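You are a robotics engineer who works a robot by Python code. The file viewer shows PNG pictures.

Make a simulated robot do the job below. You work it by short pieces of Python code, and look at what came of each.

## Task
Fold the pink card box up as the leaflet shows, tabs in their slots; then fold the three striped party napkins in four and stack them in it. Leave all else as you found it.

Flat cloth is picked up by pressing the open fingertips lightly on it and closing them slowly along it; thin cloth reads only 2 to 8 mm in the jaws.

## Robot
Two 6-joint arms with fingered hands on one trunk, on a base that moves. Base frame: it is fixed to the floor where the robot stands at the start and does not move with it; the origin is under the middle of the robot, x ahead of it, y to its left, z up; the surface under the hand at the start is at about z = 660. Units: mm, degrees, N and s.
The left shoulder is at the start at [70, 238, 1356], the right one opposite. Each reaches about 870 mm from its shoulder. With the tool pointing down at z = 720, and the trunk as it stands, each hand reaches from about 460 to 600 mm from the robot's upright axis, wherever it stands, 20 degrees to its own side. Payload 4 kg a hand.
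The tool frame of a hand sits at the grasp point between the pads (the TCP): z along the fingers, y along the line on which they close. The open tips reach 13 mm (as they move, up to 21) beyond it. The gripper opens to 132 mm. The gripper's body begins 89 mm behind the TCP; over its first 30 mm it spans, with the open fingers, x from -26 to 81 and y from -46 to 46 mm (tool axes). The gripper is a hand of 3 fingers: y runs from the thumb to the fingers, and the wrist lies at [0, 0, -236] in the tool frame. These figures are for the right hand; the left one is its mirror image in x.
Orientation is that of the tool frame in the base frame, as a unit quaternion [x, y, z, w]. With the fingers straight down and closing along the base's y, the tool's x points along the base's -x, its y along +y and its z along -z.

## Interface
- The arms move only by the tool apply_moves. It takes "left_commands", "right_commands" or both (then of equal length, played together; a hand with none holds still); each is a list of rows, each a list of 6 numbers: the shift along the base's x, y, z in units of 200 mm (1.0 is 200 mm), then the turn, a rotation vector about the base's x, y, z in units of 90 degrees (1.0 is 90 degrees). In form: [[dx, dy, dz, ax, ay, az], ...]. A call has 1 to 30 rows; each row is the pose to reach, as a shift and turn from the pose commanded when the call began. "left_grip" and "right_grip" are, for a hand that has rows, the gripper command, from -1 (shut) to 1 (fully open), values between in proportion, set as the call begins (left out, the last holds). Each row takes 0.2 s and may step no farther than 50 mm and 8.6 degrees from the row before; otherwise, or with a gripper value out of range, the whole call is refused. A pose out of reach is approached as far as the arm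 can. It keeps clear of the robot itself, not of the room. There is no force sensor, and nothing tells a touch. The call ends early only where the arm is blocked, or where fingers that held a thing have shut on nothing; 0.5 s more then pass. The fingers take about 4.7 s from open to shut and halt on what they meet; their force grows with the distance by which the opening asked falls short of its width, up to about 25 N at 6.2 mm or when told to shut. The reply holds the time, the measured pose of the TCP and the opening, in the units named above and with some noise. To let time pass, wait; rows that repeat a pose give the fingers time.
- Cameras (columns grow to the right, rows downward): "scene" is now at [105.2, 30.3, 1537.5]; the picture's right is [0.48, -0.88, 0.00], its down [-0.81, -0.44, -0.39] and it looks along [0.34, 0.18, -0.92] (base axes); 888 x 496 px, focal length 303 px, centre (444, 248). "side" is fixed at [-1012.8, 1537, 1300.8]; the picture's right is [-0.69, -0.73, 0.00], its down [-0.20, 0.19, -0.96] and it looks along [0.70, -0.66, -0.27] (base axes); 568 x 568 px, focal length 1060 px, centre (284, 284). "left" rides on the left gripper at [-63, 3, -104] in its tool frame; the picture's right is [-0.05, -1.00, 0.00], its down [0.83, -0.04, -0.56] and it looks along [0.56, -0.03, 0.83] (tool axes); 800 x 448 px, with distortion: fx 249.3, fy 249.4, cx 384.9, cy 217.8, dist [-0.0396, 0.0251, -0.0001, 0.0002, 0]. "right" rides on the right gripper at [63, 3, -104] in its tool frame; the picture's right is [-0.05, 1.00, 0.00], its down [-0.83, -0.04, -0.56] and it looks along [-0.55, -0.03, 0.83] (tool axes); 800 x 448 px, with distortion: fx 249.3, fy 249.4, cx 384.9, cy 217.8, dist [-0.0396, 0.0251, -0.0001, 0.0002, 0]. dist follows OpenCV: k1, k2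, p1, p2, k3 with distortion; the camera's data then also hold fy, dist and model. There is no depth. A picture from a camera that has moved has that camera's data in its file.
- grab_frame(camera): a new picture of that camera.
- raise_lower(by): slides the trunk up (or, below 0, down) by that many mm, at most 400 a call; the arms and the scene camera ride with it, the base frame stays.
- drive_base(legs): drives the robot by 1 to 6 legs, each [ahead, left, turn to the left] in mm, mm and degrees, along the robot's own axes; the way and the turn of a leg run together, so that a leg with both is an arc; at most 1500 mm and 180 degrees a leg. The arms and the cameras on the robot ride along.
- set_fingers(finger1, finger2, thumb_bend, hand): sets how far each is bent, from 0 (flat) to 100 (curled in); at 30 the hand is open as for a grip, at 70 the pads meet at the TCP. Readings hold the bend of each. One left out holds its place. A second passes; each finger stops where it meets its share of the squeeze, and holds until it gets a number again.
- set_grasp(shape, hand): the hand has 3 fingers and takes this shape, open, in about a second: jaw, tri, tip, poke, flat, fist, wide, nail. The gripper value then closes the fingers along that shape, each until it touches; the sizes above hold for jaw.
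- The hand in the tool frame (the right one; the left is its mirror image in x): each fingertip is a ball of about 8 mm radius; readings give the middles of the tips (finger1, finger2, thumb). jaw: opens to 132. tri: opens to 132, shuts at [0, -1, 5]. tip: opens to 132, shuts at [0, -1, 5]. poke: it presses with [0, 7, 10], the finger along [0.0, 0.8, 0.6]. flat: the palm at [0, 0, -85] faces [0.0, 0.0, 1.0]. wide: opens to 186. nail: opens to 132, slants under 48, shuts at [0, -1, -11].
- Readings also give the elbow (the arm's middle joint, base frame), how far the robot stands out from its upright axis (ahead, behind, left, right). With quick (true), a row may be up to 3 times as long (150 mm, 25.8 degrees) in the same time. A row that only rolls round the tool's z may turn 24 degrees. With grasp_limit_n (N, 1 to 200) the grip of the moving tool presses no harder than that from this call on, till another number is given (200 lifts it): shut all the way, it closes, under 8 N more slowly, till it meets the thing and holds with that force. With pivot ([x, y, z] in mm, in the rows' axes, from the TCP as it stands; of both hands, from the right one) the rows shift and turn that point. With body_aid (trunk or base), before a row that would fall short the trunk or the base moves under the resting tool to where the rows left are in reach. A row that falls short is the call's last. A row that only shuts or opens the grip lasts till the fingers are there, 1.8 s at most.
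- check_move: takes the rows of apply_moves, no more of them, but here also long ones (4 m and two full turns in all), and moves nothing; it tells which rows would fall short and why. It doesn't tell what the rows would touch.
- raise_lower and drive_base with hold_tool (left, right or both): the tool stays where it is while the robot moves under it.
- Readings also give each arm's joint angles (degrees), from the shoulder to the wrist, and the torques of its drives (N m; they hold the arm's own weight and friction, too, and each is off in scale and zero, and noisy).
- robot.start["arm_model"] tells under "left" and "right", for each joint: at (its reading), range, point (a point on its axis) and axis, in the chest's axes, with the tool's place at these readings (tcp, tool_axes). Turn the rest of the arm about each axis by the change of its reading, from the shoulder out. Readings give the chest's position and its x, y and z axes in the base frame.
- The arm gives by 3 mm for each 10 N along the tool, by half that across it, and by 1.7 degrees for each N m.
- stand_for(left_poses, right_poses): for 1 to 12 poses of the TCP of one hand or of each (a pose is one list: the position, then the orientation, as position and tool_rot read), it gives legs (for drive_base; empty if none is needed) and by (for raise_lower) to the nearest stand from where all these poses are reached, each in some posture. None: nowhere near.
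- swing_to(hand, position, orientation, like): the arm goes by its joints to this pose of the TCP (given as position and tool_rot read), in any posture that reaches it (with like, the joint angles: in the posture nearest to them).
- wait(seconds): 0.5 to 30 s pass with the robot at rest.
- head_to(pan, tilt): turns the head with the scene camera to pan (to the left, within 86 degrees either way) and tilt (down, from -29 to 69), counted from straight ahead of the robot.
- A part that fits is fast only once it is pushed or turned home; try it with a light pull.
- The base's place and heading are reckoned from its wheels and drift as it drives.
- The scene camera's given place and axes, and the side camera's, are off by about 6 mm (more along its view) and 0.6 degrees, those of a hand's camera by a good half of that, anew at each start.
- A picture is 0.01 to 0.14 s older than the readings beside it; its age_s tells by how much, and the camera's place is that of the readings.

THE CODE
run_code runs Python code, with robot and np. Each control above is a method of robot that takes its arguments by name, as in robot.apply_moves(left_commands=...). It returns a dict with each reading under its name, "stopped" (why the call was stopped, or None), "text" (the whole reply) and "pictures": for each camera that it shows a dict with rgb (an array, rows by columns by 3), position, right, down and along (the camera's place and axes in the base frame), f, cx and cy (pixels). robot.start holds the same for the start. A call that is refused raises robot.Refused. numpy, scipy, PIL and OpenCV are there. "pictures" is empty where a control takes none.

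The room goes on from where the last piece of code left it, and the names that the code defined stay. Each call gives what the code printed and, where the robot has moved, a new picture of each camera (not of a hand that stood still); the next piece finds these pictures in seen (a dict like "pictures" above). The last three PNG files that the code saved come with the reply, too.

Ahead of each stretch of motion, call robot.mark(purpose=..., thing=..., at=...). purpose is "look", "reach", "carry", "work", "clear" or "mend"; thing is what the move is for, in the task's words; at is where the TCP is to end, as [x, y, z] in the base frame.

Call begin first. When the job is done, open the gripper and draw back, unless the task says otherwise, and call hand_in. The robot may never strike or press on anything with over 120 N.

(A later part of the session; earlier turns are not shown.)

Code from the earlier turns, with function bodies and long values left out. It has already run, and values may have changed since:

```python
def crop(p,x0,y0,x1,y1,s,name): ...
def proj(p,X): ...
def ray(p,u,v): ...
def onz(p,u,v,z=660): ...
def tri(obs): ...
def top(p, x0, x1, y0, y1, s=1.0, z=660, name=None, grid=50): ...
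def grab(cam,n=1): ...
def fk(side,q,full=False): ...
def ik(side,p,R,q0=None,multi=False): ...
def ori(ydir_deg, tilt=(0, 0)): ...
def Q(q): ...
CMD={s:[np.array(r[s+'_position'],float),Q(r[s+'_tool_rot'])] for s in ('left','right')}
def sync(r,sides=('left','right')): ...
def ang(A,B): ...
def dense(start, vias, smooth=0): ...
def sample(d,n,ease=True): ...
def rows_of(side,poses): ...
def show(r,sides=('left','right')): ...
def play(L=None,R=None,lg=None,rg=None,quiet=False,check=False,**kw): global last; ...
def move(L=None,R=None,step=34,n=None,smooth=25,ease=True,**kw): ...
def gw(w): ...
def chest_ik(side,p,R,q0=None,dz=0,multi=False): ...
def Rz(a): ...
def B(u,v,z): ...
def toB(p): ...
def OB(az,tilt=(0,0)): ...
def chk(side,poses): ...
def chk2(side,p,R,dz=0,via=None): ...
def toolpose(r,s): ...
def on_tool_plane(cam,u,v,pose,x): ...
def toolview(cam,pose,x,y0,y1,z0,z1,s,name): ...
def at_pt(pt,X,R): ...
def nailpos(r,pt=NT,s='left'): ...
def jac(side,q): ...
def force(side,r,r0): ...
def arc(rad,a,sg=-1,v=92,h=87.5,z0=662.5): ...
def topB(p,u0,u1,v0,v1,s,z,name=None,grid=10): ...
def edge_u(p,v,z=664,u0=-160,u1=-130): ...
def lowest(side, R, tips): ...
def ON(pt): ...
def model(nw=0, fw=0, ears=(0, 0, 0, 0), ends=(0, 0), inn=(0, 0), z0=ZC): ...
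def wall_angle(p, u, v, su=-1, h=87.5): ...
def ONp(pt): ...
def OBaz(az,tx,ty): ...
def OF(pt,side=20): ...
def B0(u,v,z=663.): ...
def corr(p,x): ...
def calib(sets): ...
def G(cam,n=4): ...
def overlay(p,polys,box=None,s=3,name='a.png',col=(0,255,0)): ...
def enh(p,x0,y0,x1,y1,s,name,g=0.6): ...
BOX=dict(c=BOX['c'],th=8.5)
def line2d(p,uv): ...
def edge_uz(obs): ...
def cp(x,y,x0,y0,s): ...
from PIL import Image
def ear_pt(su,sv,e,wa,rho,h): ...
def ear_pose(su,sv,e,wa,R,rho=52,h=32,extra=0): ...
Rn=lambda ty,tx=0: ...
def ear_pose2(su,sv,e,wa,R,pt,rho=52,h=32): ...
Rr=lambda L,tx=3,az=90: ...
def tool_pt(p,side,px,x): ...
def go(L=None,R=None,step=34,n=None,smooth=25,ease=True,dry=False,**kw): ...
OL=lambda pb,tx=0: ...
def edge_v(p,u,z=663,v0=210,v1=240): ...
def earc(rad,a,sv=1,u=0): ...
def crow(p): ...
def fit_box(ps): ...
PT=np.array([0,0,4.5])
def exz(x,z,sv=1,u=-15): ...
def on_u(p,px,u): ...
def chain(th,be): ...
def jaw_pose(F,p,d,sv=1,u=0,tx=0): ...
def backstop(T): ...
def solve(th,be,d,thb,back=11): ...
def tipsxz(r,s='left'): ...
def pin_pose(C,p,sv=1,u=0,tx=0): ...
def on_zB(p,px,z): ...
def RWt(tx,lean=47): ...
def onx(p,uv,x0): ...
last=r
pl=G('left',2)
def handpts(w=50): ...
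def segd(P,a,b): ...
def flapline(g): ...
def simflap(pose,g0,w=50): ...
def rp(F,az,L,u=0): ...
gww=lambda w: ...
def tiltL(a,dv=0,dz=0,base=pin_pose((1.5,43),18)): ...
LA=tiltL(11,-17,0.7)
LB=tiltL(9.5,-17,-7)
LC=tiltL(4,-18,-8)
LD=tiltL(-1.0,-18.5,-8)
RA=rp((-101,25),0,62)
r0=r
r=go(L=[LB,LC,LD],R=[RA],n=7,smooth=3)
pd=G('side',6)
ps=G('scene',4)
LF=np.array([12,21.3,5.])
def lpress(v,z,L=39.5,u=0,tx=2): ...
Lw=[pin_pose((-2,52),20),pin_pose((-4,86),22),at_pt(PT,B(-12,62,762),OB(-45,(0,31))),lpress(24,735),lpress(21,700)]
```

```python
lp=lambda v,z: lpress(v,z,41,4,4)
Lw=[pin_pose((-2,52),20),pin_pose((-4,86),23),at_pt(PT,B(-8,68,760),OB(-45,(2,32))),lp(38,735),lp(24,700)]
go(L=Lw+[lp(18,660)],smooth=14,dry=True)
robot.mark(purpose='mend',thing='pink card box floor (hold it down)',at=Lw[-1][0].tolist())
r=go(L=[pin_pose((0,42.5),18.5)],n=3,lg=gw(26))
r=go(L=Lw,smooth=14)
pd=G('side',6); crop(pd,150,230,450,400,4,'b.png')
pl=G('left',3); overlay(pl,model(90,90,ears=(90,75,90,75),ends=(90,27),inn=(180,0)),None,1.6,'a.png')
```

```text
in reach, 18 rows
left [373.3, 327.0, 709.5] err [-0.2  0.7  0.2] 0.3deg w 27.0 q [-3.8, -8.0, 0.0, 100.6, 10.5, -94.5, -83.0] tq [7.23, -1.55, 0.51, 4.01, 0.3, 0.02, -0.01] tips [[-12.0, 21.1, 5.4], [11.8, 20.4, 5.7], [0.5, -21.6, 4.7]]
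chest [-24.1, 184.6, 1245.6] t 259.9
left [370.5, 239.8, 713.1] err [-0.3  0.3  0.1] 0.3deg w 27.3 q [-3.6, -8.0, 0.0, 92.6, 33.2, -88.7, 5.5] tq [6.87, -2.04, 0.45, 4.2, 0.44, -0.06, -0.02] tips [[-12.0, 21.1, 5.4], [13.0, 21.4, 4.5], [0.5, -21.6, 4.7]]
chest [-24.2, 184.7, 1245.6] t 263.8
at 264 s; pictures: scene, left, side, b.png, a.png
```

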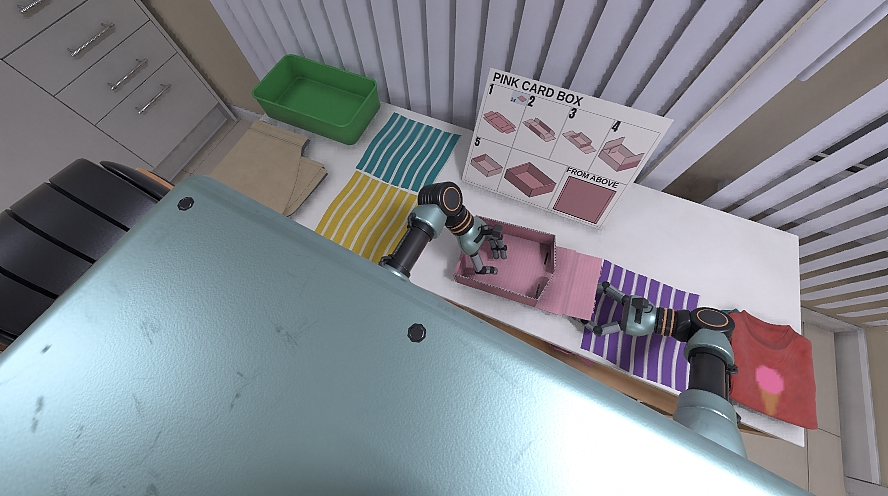

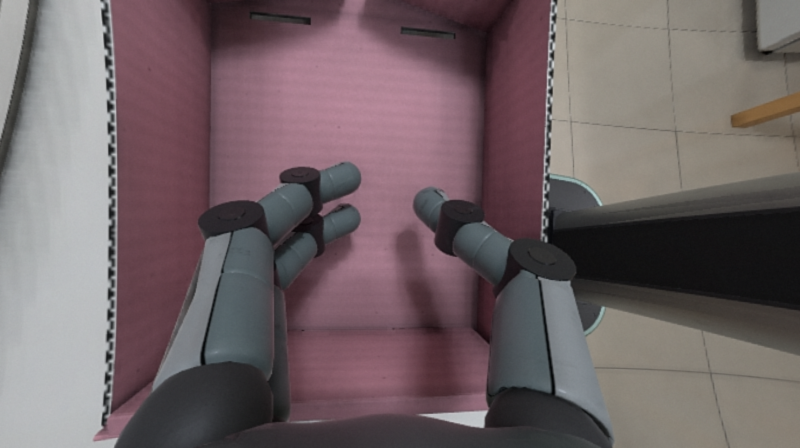

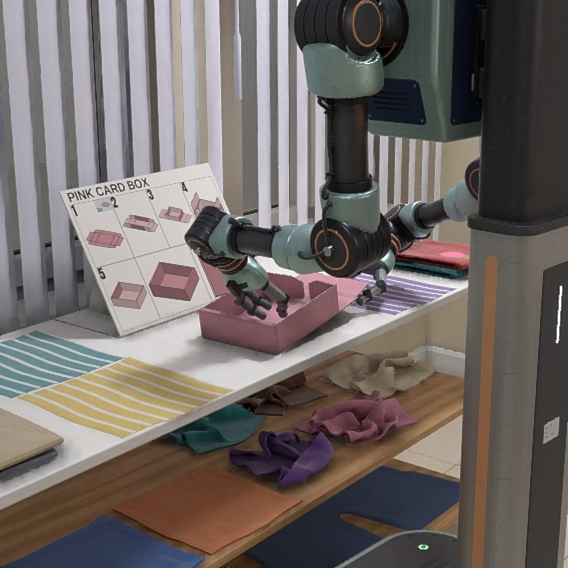

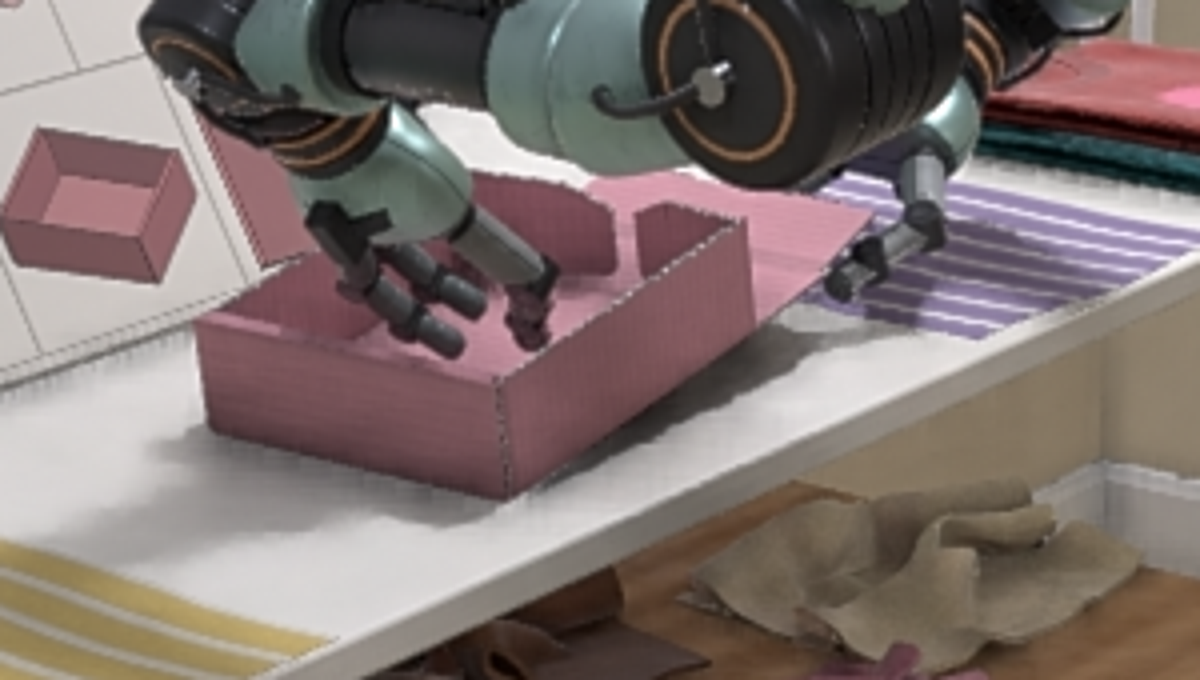

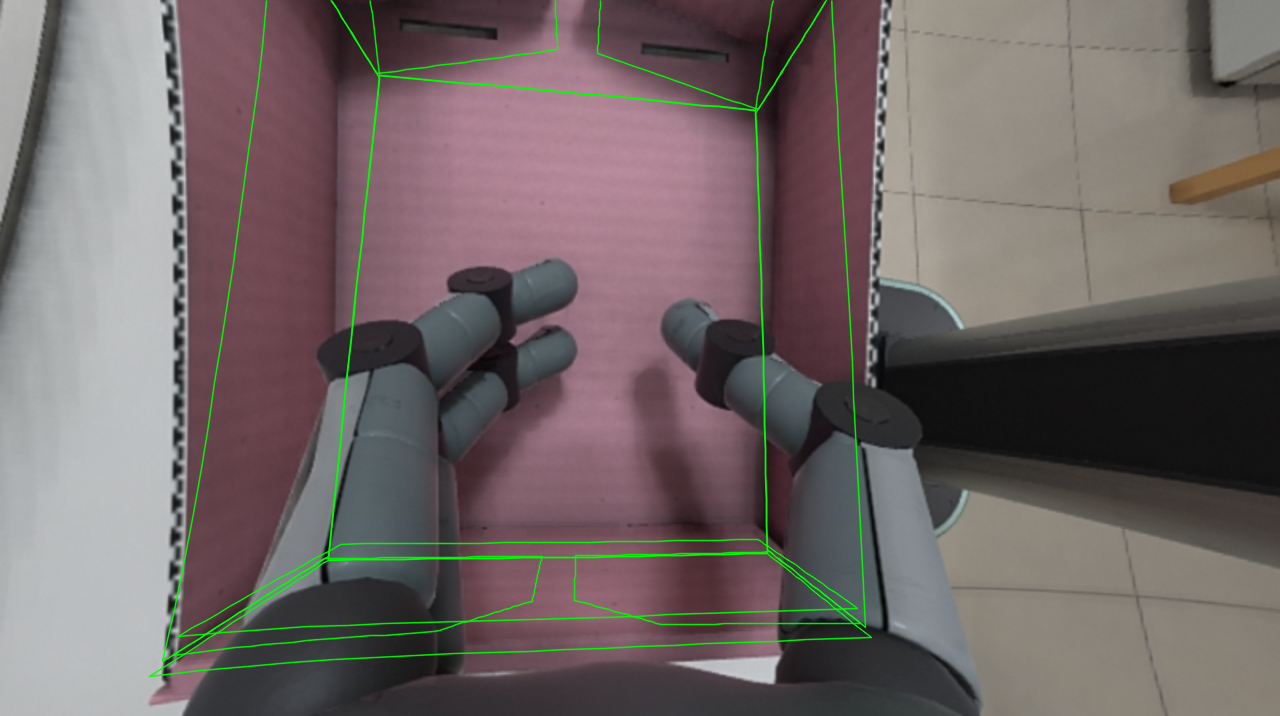

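```python
for px in [(400/1.6,528/1.6),(560/1.6,526/1.6),(750/1.6,525/1.6)]: print(toB(onz(pl,px[0],px[1],664.5)).round(1))
Lw=[lp(17,684),lp(14,669),lp(14,661)]
go(L=Lw,dry=True)
r0=last
robot.mark(purpose='work',thing='pink card box floor (hold it down)',at=Lw[-1][0].tolist())
r=go(L=Lw,n=6,smooth=4)
P,R=toolpose(r,'left'); print([toB(P+R@t).round(1) for t in r['left_fingertips']])
print('F L',Rz(-BOX['th'])@force('left',r,r0),'F R',Rz(-BOX['th'])@force('right',r,r0),tipsxz(r,'right'))
pd=G('side',6); crop(pd,150,230,450,400,4,'b.png')
pl=G('left',3); im=topB(pl,-110,110,-130,130,4,663,'a.png')
pr=G('right',3); overlay(pr,model(90,90,ears=(90,75,90,75),ends=(90,27),inn=(180,0)),None,1.6,'c.png')
```

```text
[ 60.8  90.7 664.5]
[ -0.7  90.2 664.5]
[-79.7  90.8 664.5]
in reach, 2 rows
left [376.7, 230.9, 682.7] err [4.2 1.3 8.7] 1.2deg w 27.3 q [-2.1, -8.5, 0.0, 85.1, 33.2, -82.6, 1.7] tq [-2.69, 0.46, 0.46, -0.92, -1.68, -0.59, 0.19] tips [[-12.0, 21.1, 5.4], [12.0, 15.7, 1.5], [0.5, -21.6, 4.7]]
chest [-25.8, 184.5, 1245.9] t 265.4
[array([  8.8,  -3.7, 685.6]), array([  3.2,  17.1, 673. ]), array([-34.1,   6.9, 679.8])]
F L [ 7.44989902 -0.91597194 13.        ] F R [-0.83624244 -0.77504747 -2.2       ] [[-94.5, 35.2, -1.3], [-106.5, 13.9, -2.3], [-101.7, 24.6, -69.5]]
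at 265 s; pictures: scene, left, side, b.png, a.png, c.png
```

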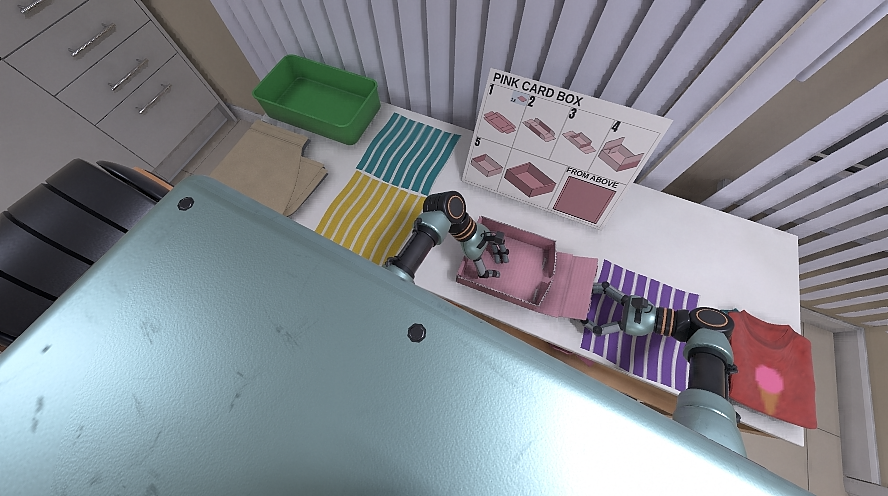

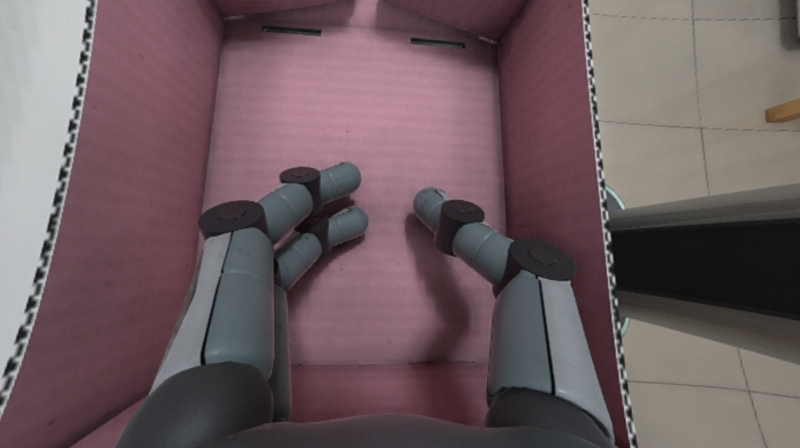

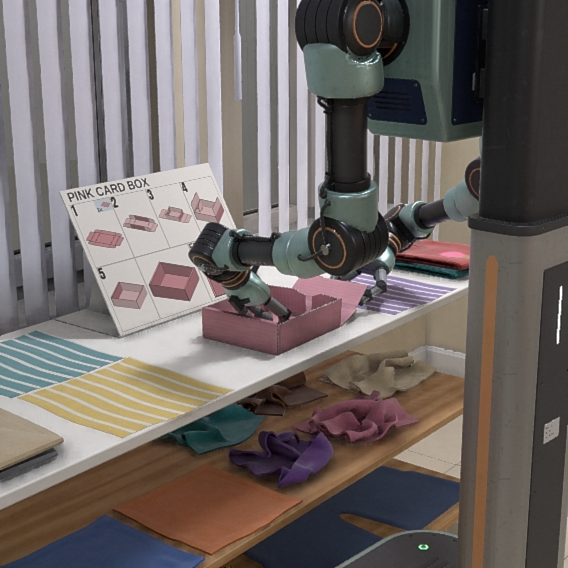

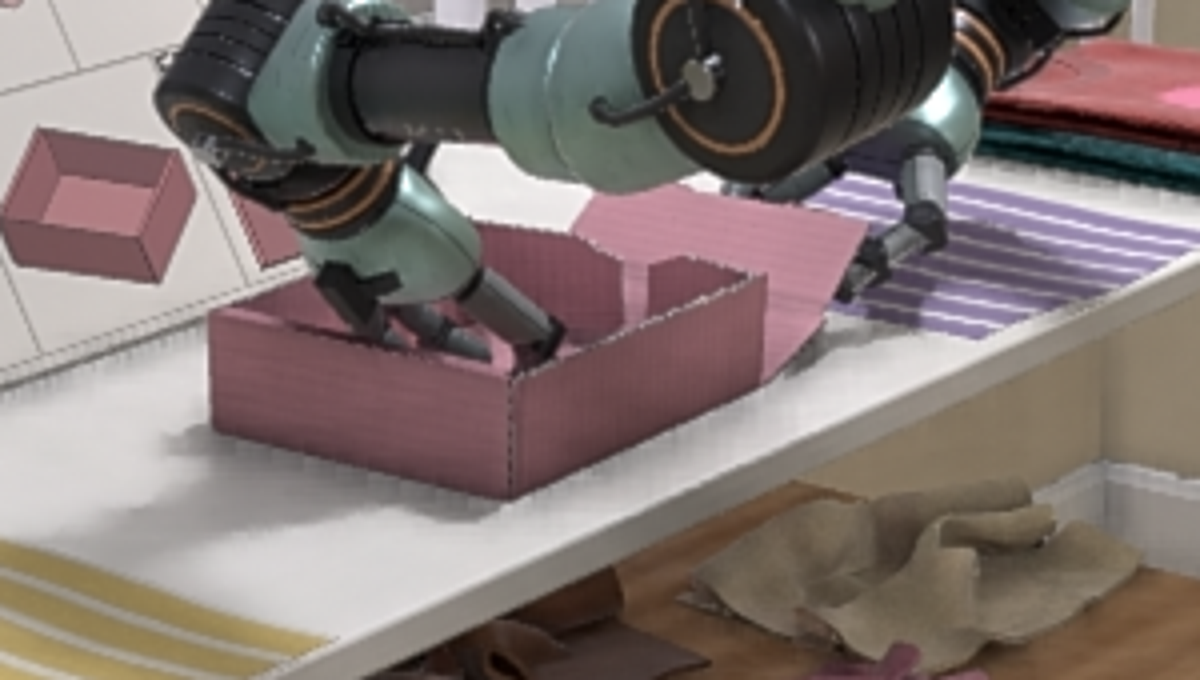

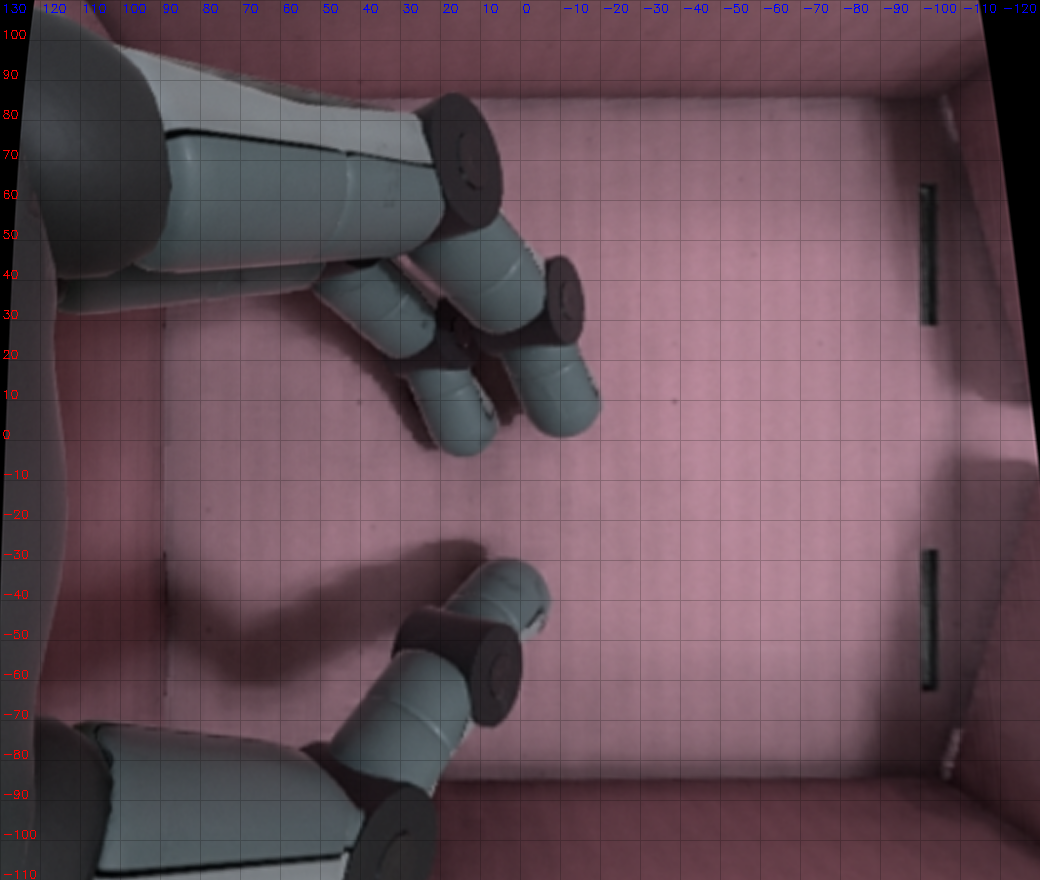

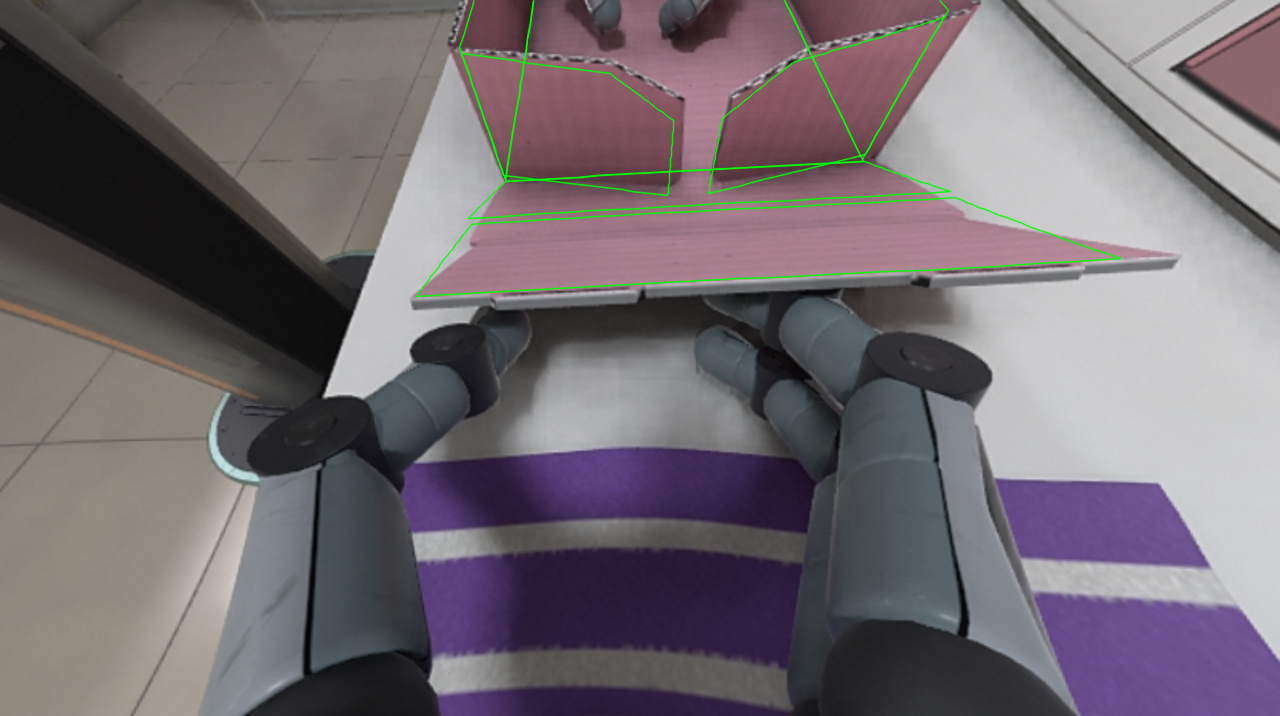

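```python
BOX['c']=B(0.5,-5.5,0)[:2]
pathA=[((-95,38),0,60),((-89,53),0,56),((-76,69),6,52),((-58,83),22,46),((-36,94),40,41),((-16,99),54,37)]
pathB=[((6,98),72,33),((22,93),84,30),((34,83),90,28),((40,70),90,27)]
g=25
for F,az,L in pathA+pathB:
    res=simflap(rp(F,az,L),g); g=res[0]; print(F,az,L,res)
go(R=[rp(*a) for a in pathA+pathB],smooth=10,dry=True)
r0=last
robot.mark(purpose='work',thing='pink card box right end wall (fold up)',at=rp(*pathA[-1])[0].tolist())
r=go(R=[rp(*a) for a in pathA],smooth=10,n=12)
print('F L',Rz(-BOX['th'])@force('left',r,r0),'F R',Rz(-BOX['th'])@force('right',r,r0),tipsxz(r,'right'))
pd=G('side',6); crop(pd,150,230,450,400,4,'b.png')
pl=G('left',3); Image.fromarray(pl['rgb']).save('a.png')
ps=G('scene',4); overlay(ps,model(90,90,ears=(90,90,90,90),ends=(90,88),inn=(180,0)),(420,180,680,370),5,'c.png')
```

```text
(-95, 38) 0 60 (np.float64(34.5), 'f1:1.0', np.float64(1.0), np.float64(20.0))
(-89, 53) 0 56 (np.float64(42.5), 'f1:1.0', np.float64(0.0), np.float64(35.4))
(-76, 69) 6 52 (np.float64(53.5), 'f1:0.0', np.float64(19.7), np.float64(51.9))
(-58, 83) 22 46 (np.float64(66.0), 'f1:0.0', np.float64(20.0), np.float64(57.7))
(-36, 94) 40 41 (np.float64(78.5), 'f1:0.0', np.float64(19.7), np.float64(58.5))
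(-16, 99) 54 37 (np.float64(89.0), 'f1:0.0', np.float64(20.1), np.float64(59.2))
(6, 98) 72 33 (np.float64(115.0), 'f1:0.0', np.float64(23.4), np.float64(56.1))
(22, 93) 84 30 (np.float64(136.5), 'f1:0.0', np.float64(23.8), np.float64(52.6))
(34, 83) 90 28 (np.float64(158.0), 'f1:0.0', np.float64(23.7), np.float64(44.4))
(40, 70) 90 27 (np.float64(178.0), 'f1:0.0', np.float64(23.7), np.float64(32.5))
in reach, 16 rows
right [394.7, 74.1, 748.5] err [-0.7  0.2 -0.7] 0.5deg w 50.2 q [2.5, 6.4, 0.0, 94.3, 43.8, -98.6, -54.6] tq [6.93, 0.63, 0.16, 6.29, 0.71, 0.11, -0.05] tips [[12.8, 33.4, 5.4], [-11.7, 32.5, 5.0], [-0.1, -34.7, 3.7]]
chest [-28.0, 185.1, 1245.8] t 269.0
F L [-7.27558137  3.21806086  4.7       ] F R [-0.52467621 -6.29799292  2.5       ] [[-9.6, 102.6, -11.0], [-22.0, 93.9, 8.3], [-60.5, 65.9, -40.6]]
at 269 s; pictures: scene, right, left, side, b.png, a.png, c.png
```

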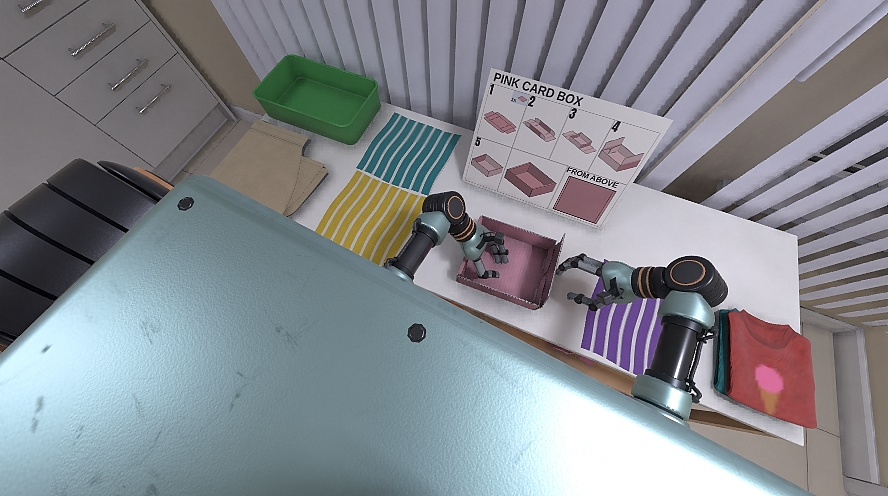

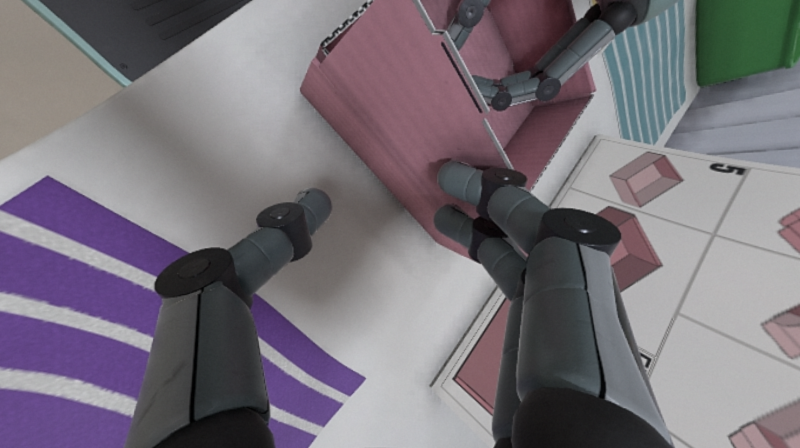

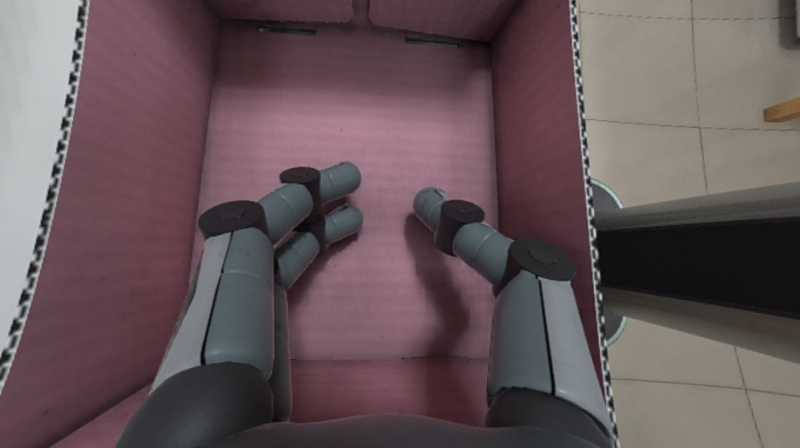

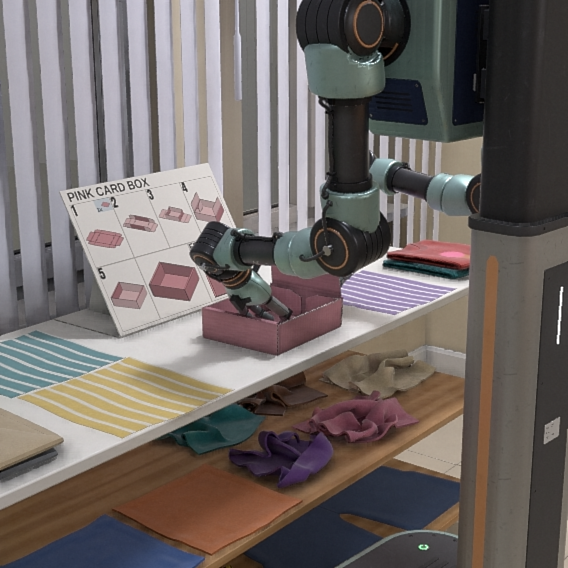

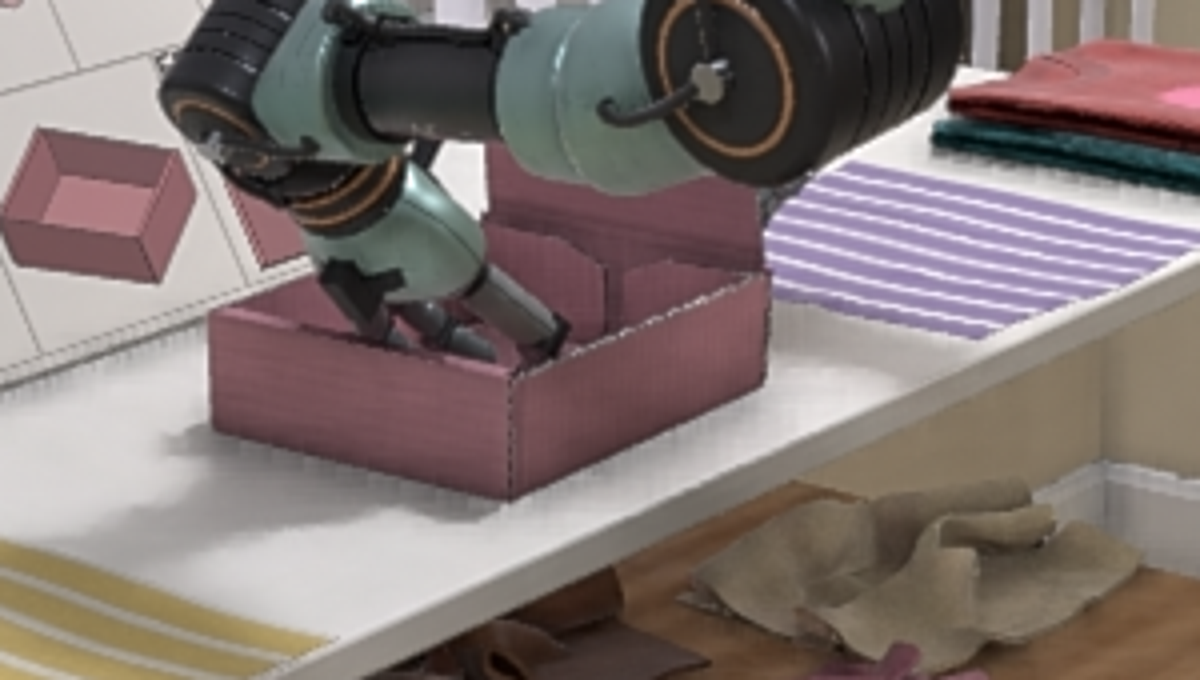

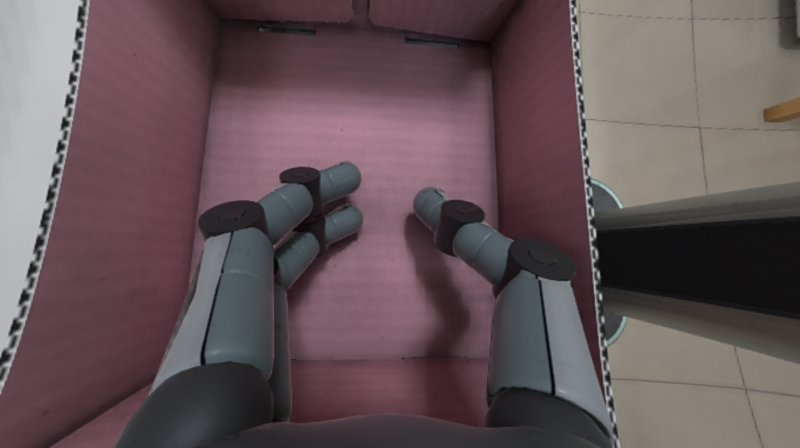

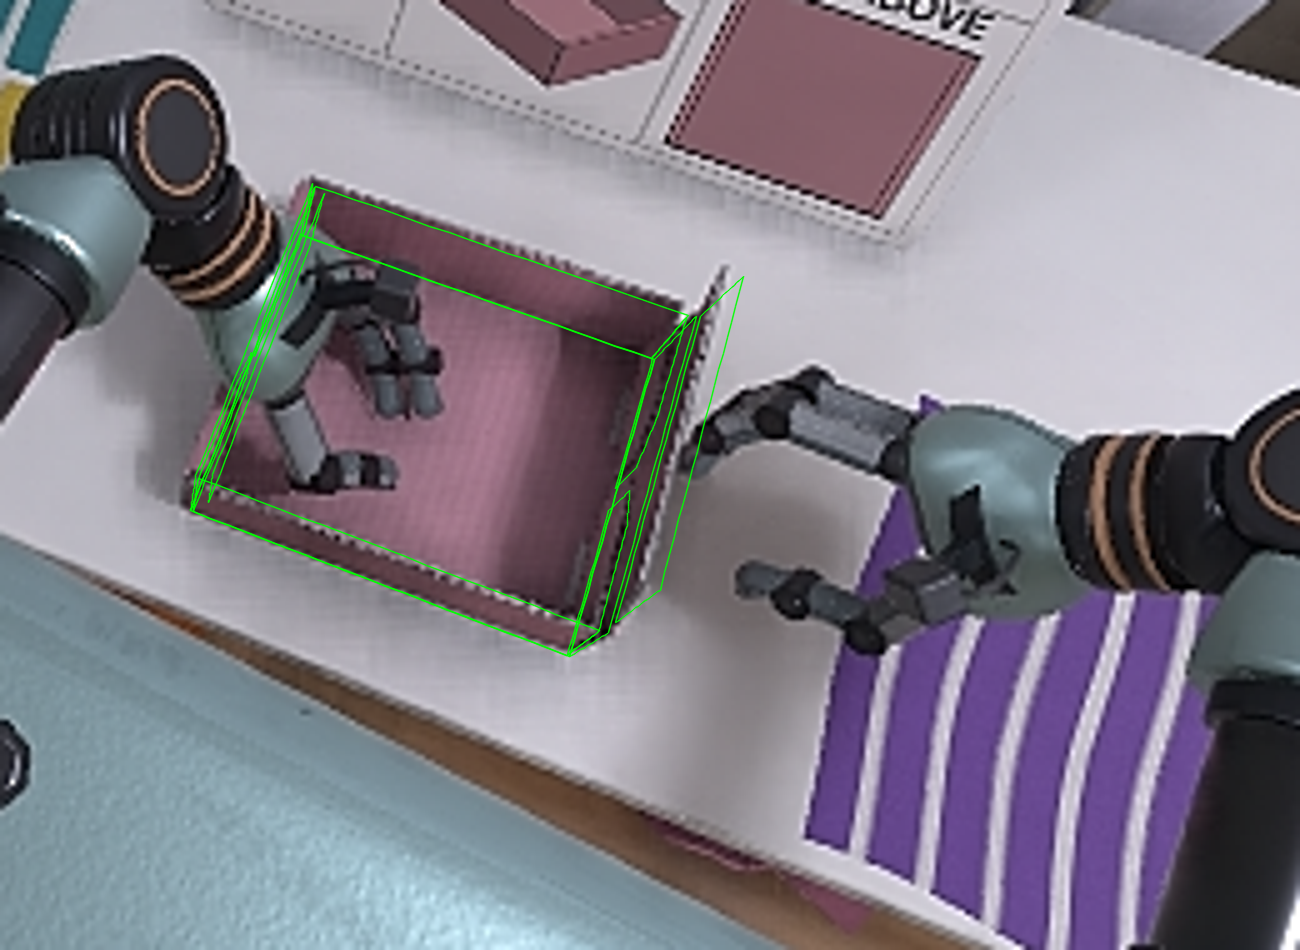

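```python
r0=last
robot.mark(purpose='work',thing='pink card box right inner wall (fold over)',at=rp(*pathB[-1])[0].tolist())
r=go(R=[rp(*a) for a in pathB],smooth=8,n=9)
show(r,['left'])
print('F L',Rz(-BOX['th'])@force('left',r,r0),'F R',Rz(-BOX['th'])@force('right',r,r0),tipsxz(r,'right'))
pd=G('side',6); crop(pd,150,230,450,400,4,'b.png')
pl=G('left',3); pr=G('right',3)
Image.fromarray(np.vstack([np.clip(255*(pl['rgb']/255.)**0.7,0,255).astype(np.uint8),pr['rgb']])).resize((1200,1344),Image.BICUBIC).save('a.png')
```

```text
right [406.4, 125.8, 722.7] err [-0.6  0.8  1. ] 0.6deg w 51.6 q [4.6, -8.0, 0.0, 90.7, 19.6, -97.7, -93.6] tq [5.94, -2.76, -0.19, 5.27, 0.24, -0.05, -0.05] tips [[11.7, 36.0, 6.0], [-11.7, 32.5, 5.0], [-0.1, -34.7, 3.7]]
chest [-28.3, 185.5, 1245.8] t 271.3
left [372.0, 231.5, 684.7] err [-0.5  1.9 10.7] 1.1deg w 27.3 q [-2.7, -8.6, 0.0, 85.9, 33.0, -83.1, 2.0] tq [1.61, 1.03, 0.49, -0.73, -1.77, 1.04, 0.14] tips [[-12.0, 21.1, 5.4], [12.0, 20.9, 4.8], [0.5, -21.6, 4.7]]
chest [-28.3, 185.5, 1245.8] t 271.3
F L [-2.11915487 -0.5649625   0.5       ] F R [-1.08446888 -6.00365949  3.1       ] [[43.4, 71.4, -12.3], [39.9, 70.8, 11.1], [-20.3, 40.9, -0.1]]
at 271 s; pictures: scene, right, side, b.png, a.png
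```

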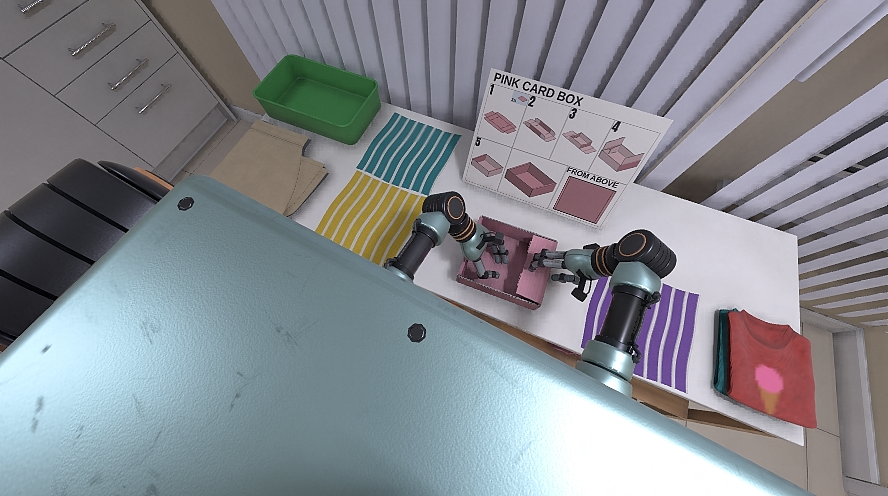

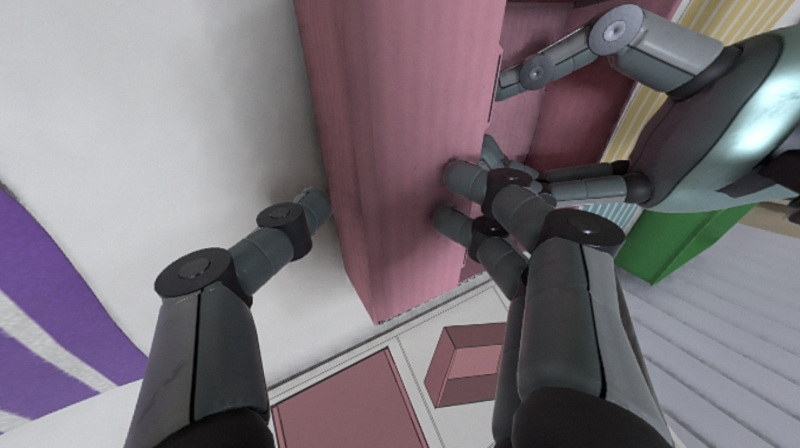

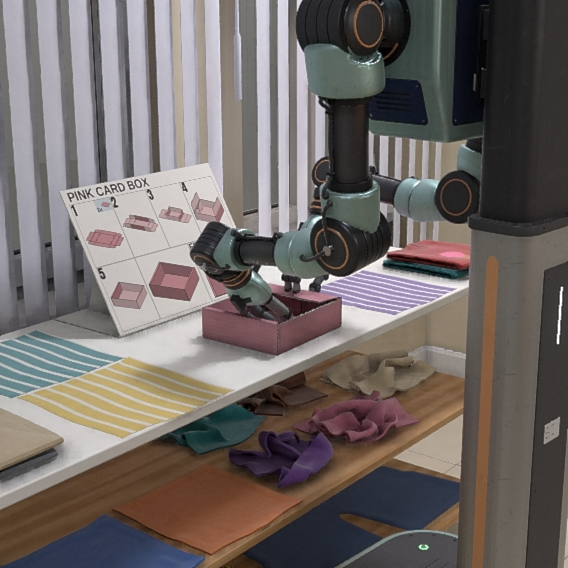

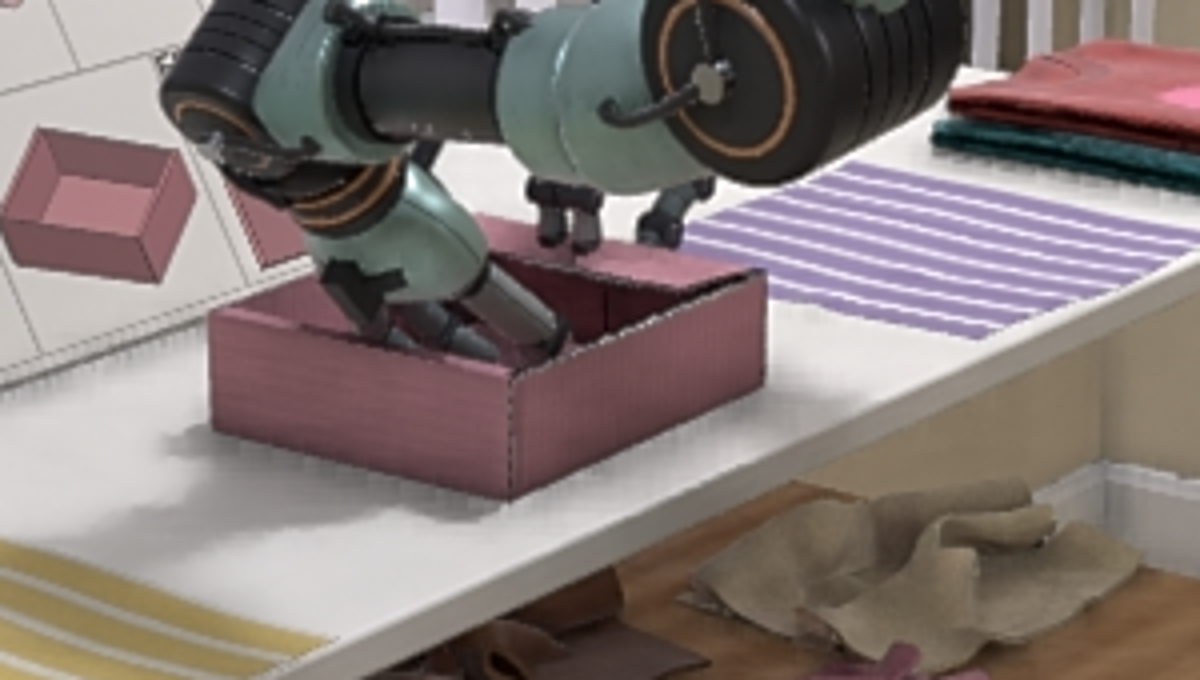

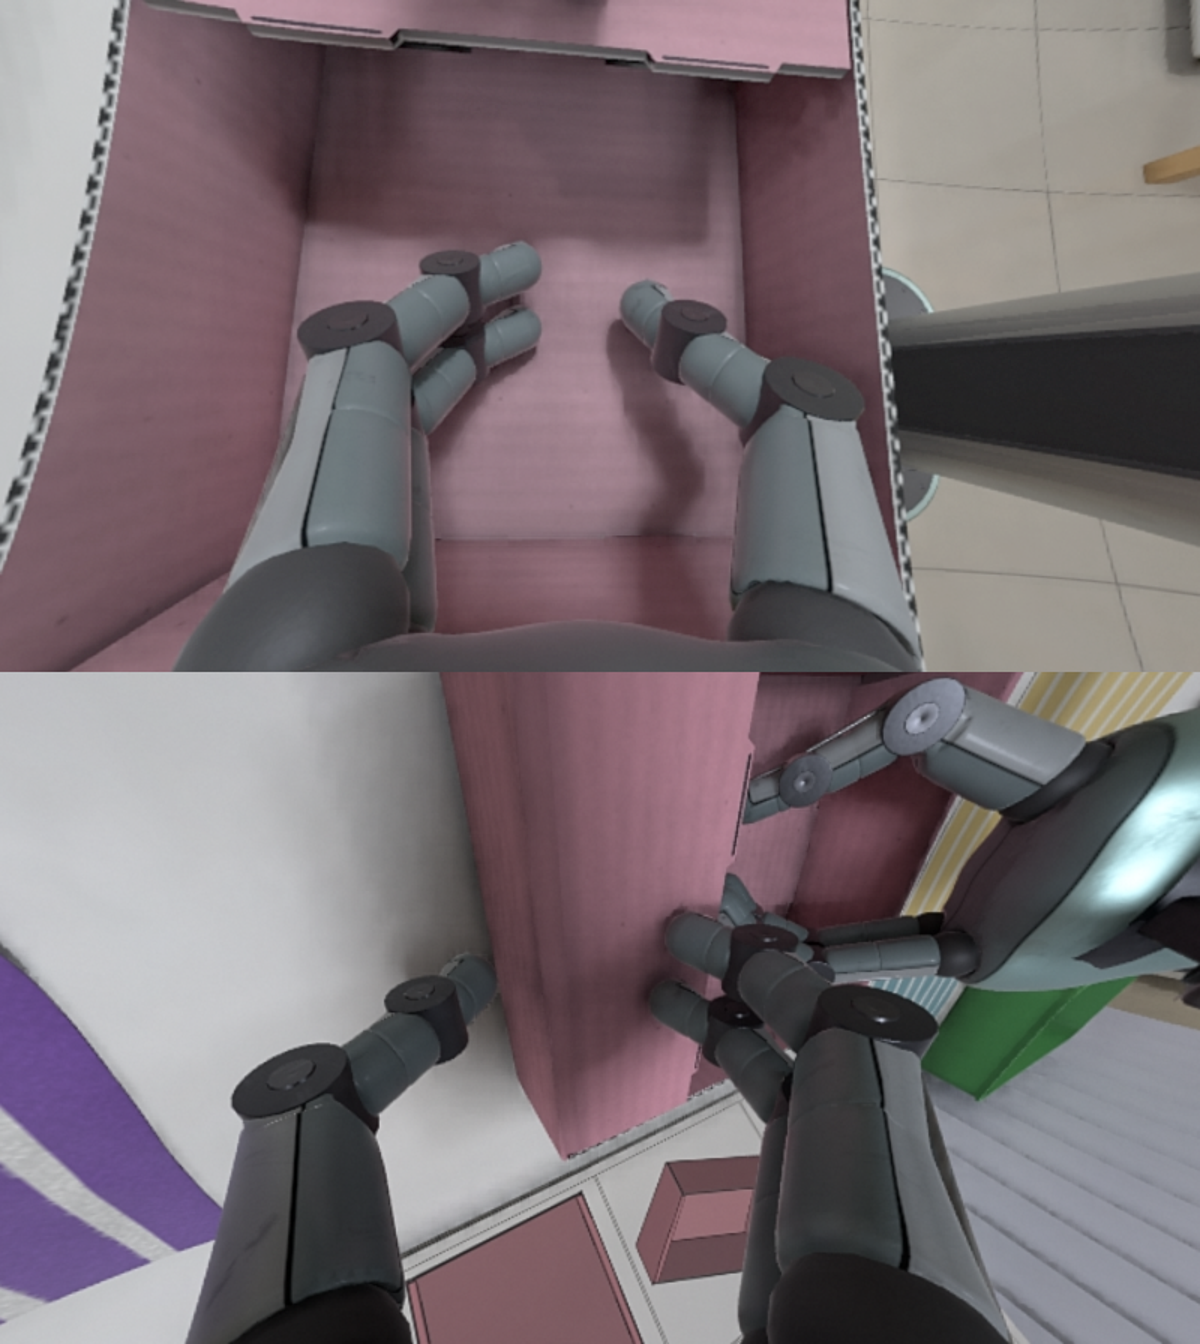

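```python
jr=lambda F,p,d,u=0: jaw_pose(F,p,d,-1,u)
print(ang(jr((40,70),27,67)[1],CMD['right'][1]),(jr((40,70),27,67)[0]-CMD['right'][0]).round(1))
W1=[jr((40,58),26,60),jr((37.5,45),25,54)]
W2=[jr((35.5,35.5),23,49),jr((32.5,28.5),21,45),jr((28,24.5),19.5,40)]
go(R=W1+W2,smooth=4,dry=True)
r0=last
robot.mark(purpose='work',thing='pink card box right inner wall, tabs into slots',at=W2[-1][0].tolist())
r=go(R=W1,n=5,smooth=4,rg=gww(37))
print(tipsxz(r,'right'))
r=go(R=W2,n=5,smooth=4,rg=gww(24))
show(r,['left'])
print('F L',Rz(-BOX['th'])@force('left',r,r0),'F R',Rz(-BOX['th'])@force('right',r,r0),tipsxz(r,'right'),r['right_bend'])
pl=G('left',4); pr=G('right',3)
Image.fromarray(np.vstack([np.clip(255*(pl['rgb']/255.)**0.7,0,255).astype(np.uint8),pr['rgb']])).resize((1200,1344),Image.BICUBIC).save('a.png')
```

```text
1.1842301672466965e-15 [-0.   0.2 -0.4]
Traceback (most recent call last):
  File "code151", line 5, in <module>
    go(R=W1+W2,smooth=4,dry=True)
    ~~^^^^^^^^^^^^^^^^^^^^^^^^^^^
  File "code76", line 11, in go
    if 'short' in t: raise RuntimeError('not moved: '+t.split('\n')[0])
                     ^^^^^^^^^^^^^^^^^^^^^^^^^^^^^^^^^^^^^^^^^^^^^^^^^^
RuntimeError: not moved: right hand would fall short: row 2 (row 2: the arm would meet the robot's body; short by 12.0 mm and 4.0 degrees; the last pose is in reach with the trunk moved by 100.0 mm; with body_aid the robot looks for a place from which the rows are in reach)
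at 271 s; pictures: scene, side
```

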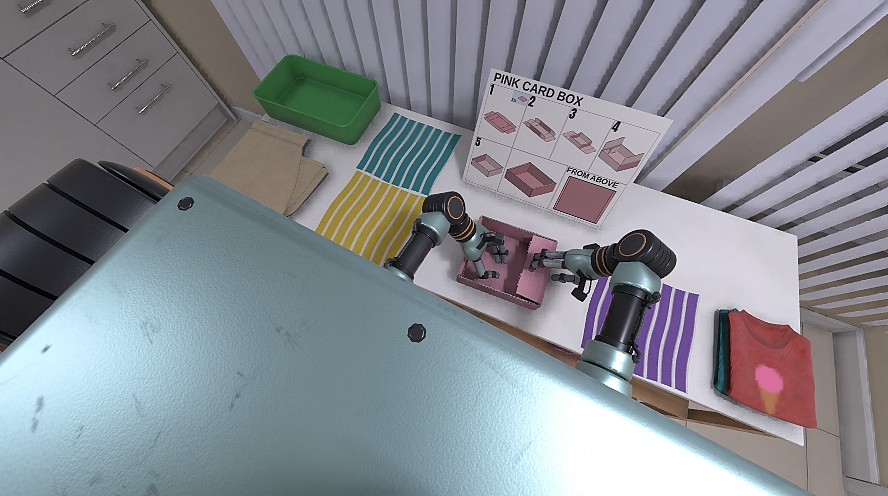

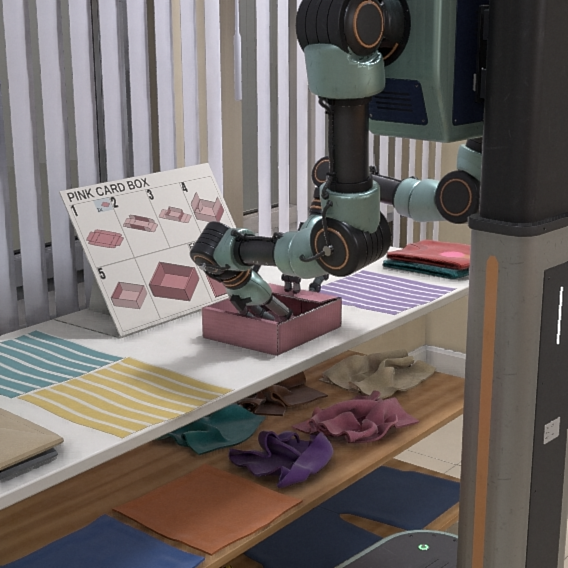

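```python
W1=[jr((40,58),27,60),jr((37.5,45),26,54)]
W2=[jr((35.5,35.5),25,49),jr((32,29),23.5,45),jr((27.5,25),22.5,40.5)]
go(R=W1+W2,smooth=4,n=10,dry=True)
r0=last
robot.mark(purpose='work',thing='pink card box right inner wall, tabs into slots',at=W2[-1][0].tolist())
r=go(R=W1,n=5,smooth=4,rg=gww(37))
print(tipsxz(r,'right'))
r=go(R=W2,n=5,smooth=4,rg=gww(24))
show(r,['left'])
print('F L',Rz(-BOX['th'])@force('left',r,r0),'F R',Rz(-BOX['th'])@force('right',r,r0),tipsxz(r,'right'),r['right_bend'])
pl=G('left',4); pr=G('right',3)
Image.fromarray(np.vstack([np.clip(255*(pl['rgb']/255.)**0.7,0,255).astype(np.uint8),pr['rgb']])).resize((1200,1344),Image.BICUBIC).save('a.png')
```

```text
in reach, 10 rows
right [406.2, 128.0, 703.1] err [-0.2 -0.3  3.4] 0.6deg w 37.3 q [4.6, -8.6, 0.0, 87.3, 17.8, -94.4, -94.9] tq [5.29, -2.4, -0.19, 3.22, -0.03, 0.11, -0.02] tips [[10.7, 27.9, 4.6], [-12.3, 27.9, 4.9], [-0.3, -23.5, 2.9]]
chest [-28.8, 185.4, 1245.8] t 272.8
[[38.0, 48.8, -11.1], [38.2, 48.7, 11.9], [-8.8, 27.5, 0.2]]
right [407.3, 124.8, 684.7] err [0.2 0.6 0.8] 0.7deg w 31.6 q [4.4, -9.9, 0.0, 85.2, 12.7, -91.4, -95.5] tq [5.82, -3.27, -0.19, 4.6, 0.08, 0.15, -0.05] tips [[11.8, 23.4, 4.0], [-12.3, 23.0, 4.3], [0.3, -19.5, 2.5]]
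chest [-28.5, 185.7, 1245.7] t 274.5
left [372.0, 231.6, 684.8] err [-0.5  2.  10.8] 1.1deg w 27.0 q [-2.7, -8.6, 0.0, 85.9, 33.0, -83.0, 2.0] tq [1.32, 1.06, 0.45, -0.6, -1.8, 0.98, 0.17] tips [[-12.0, 21.1, 5.4], [12.0, 20.9, 4.8], [0.5, -21.6, 4.7]]
chest [-28.5, 185.7, 1245.7] t 274.5
F L [ 0.64231786 -0.40917939 -0.6       ] F R [-1.62400373 -1.25403823  2.8       ] [[30.8, 27.4, -11.6], [30.5, 27.2, 12.5], [-9.4, 12.4, 0.1]] [62.0, 62.0, 62.0]
at 275 s; pictures: scene, right, side, a.png
```

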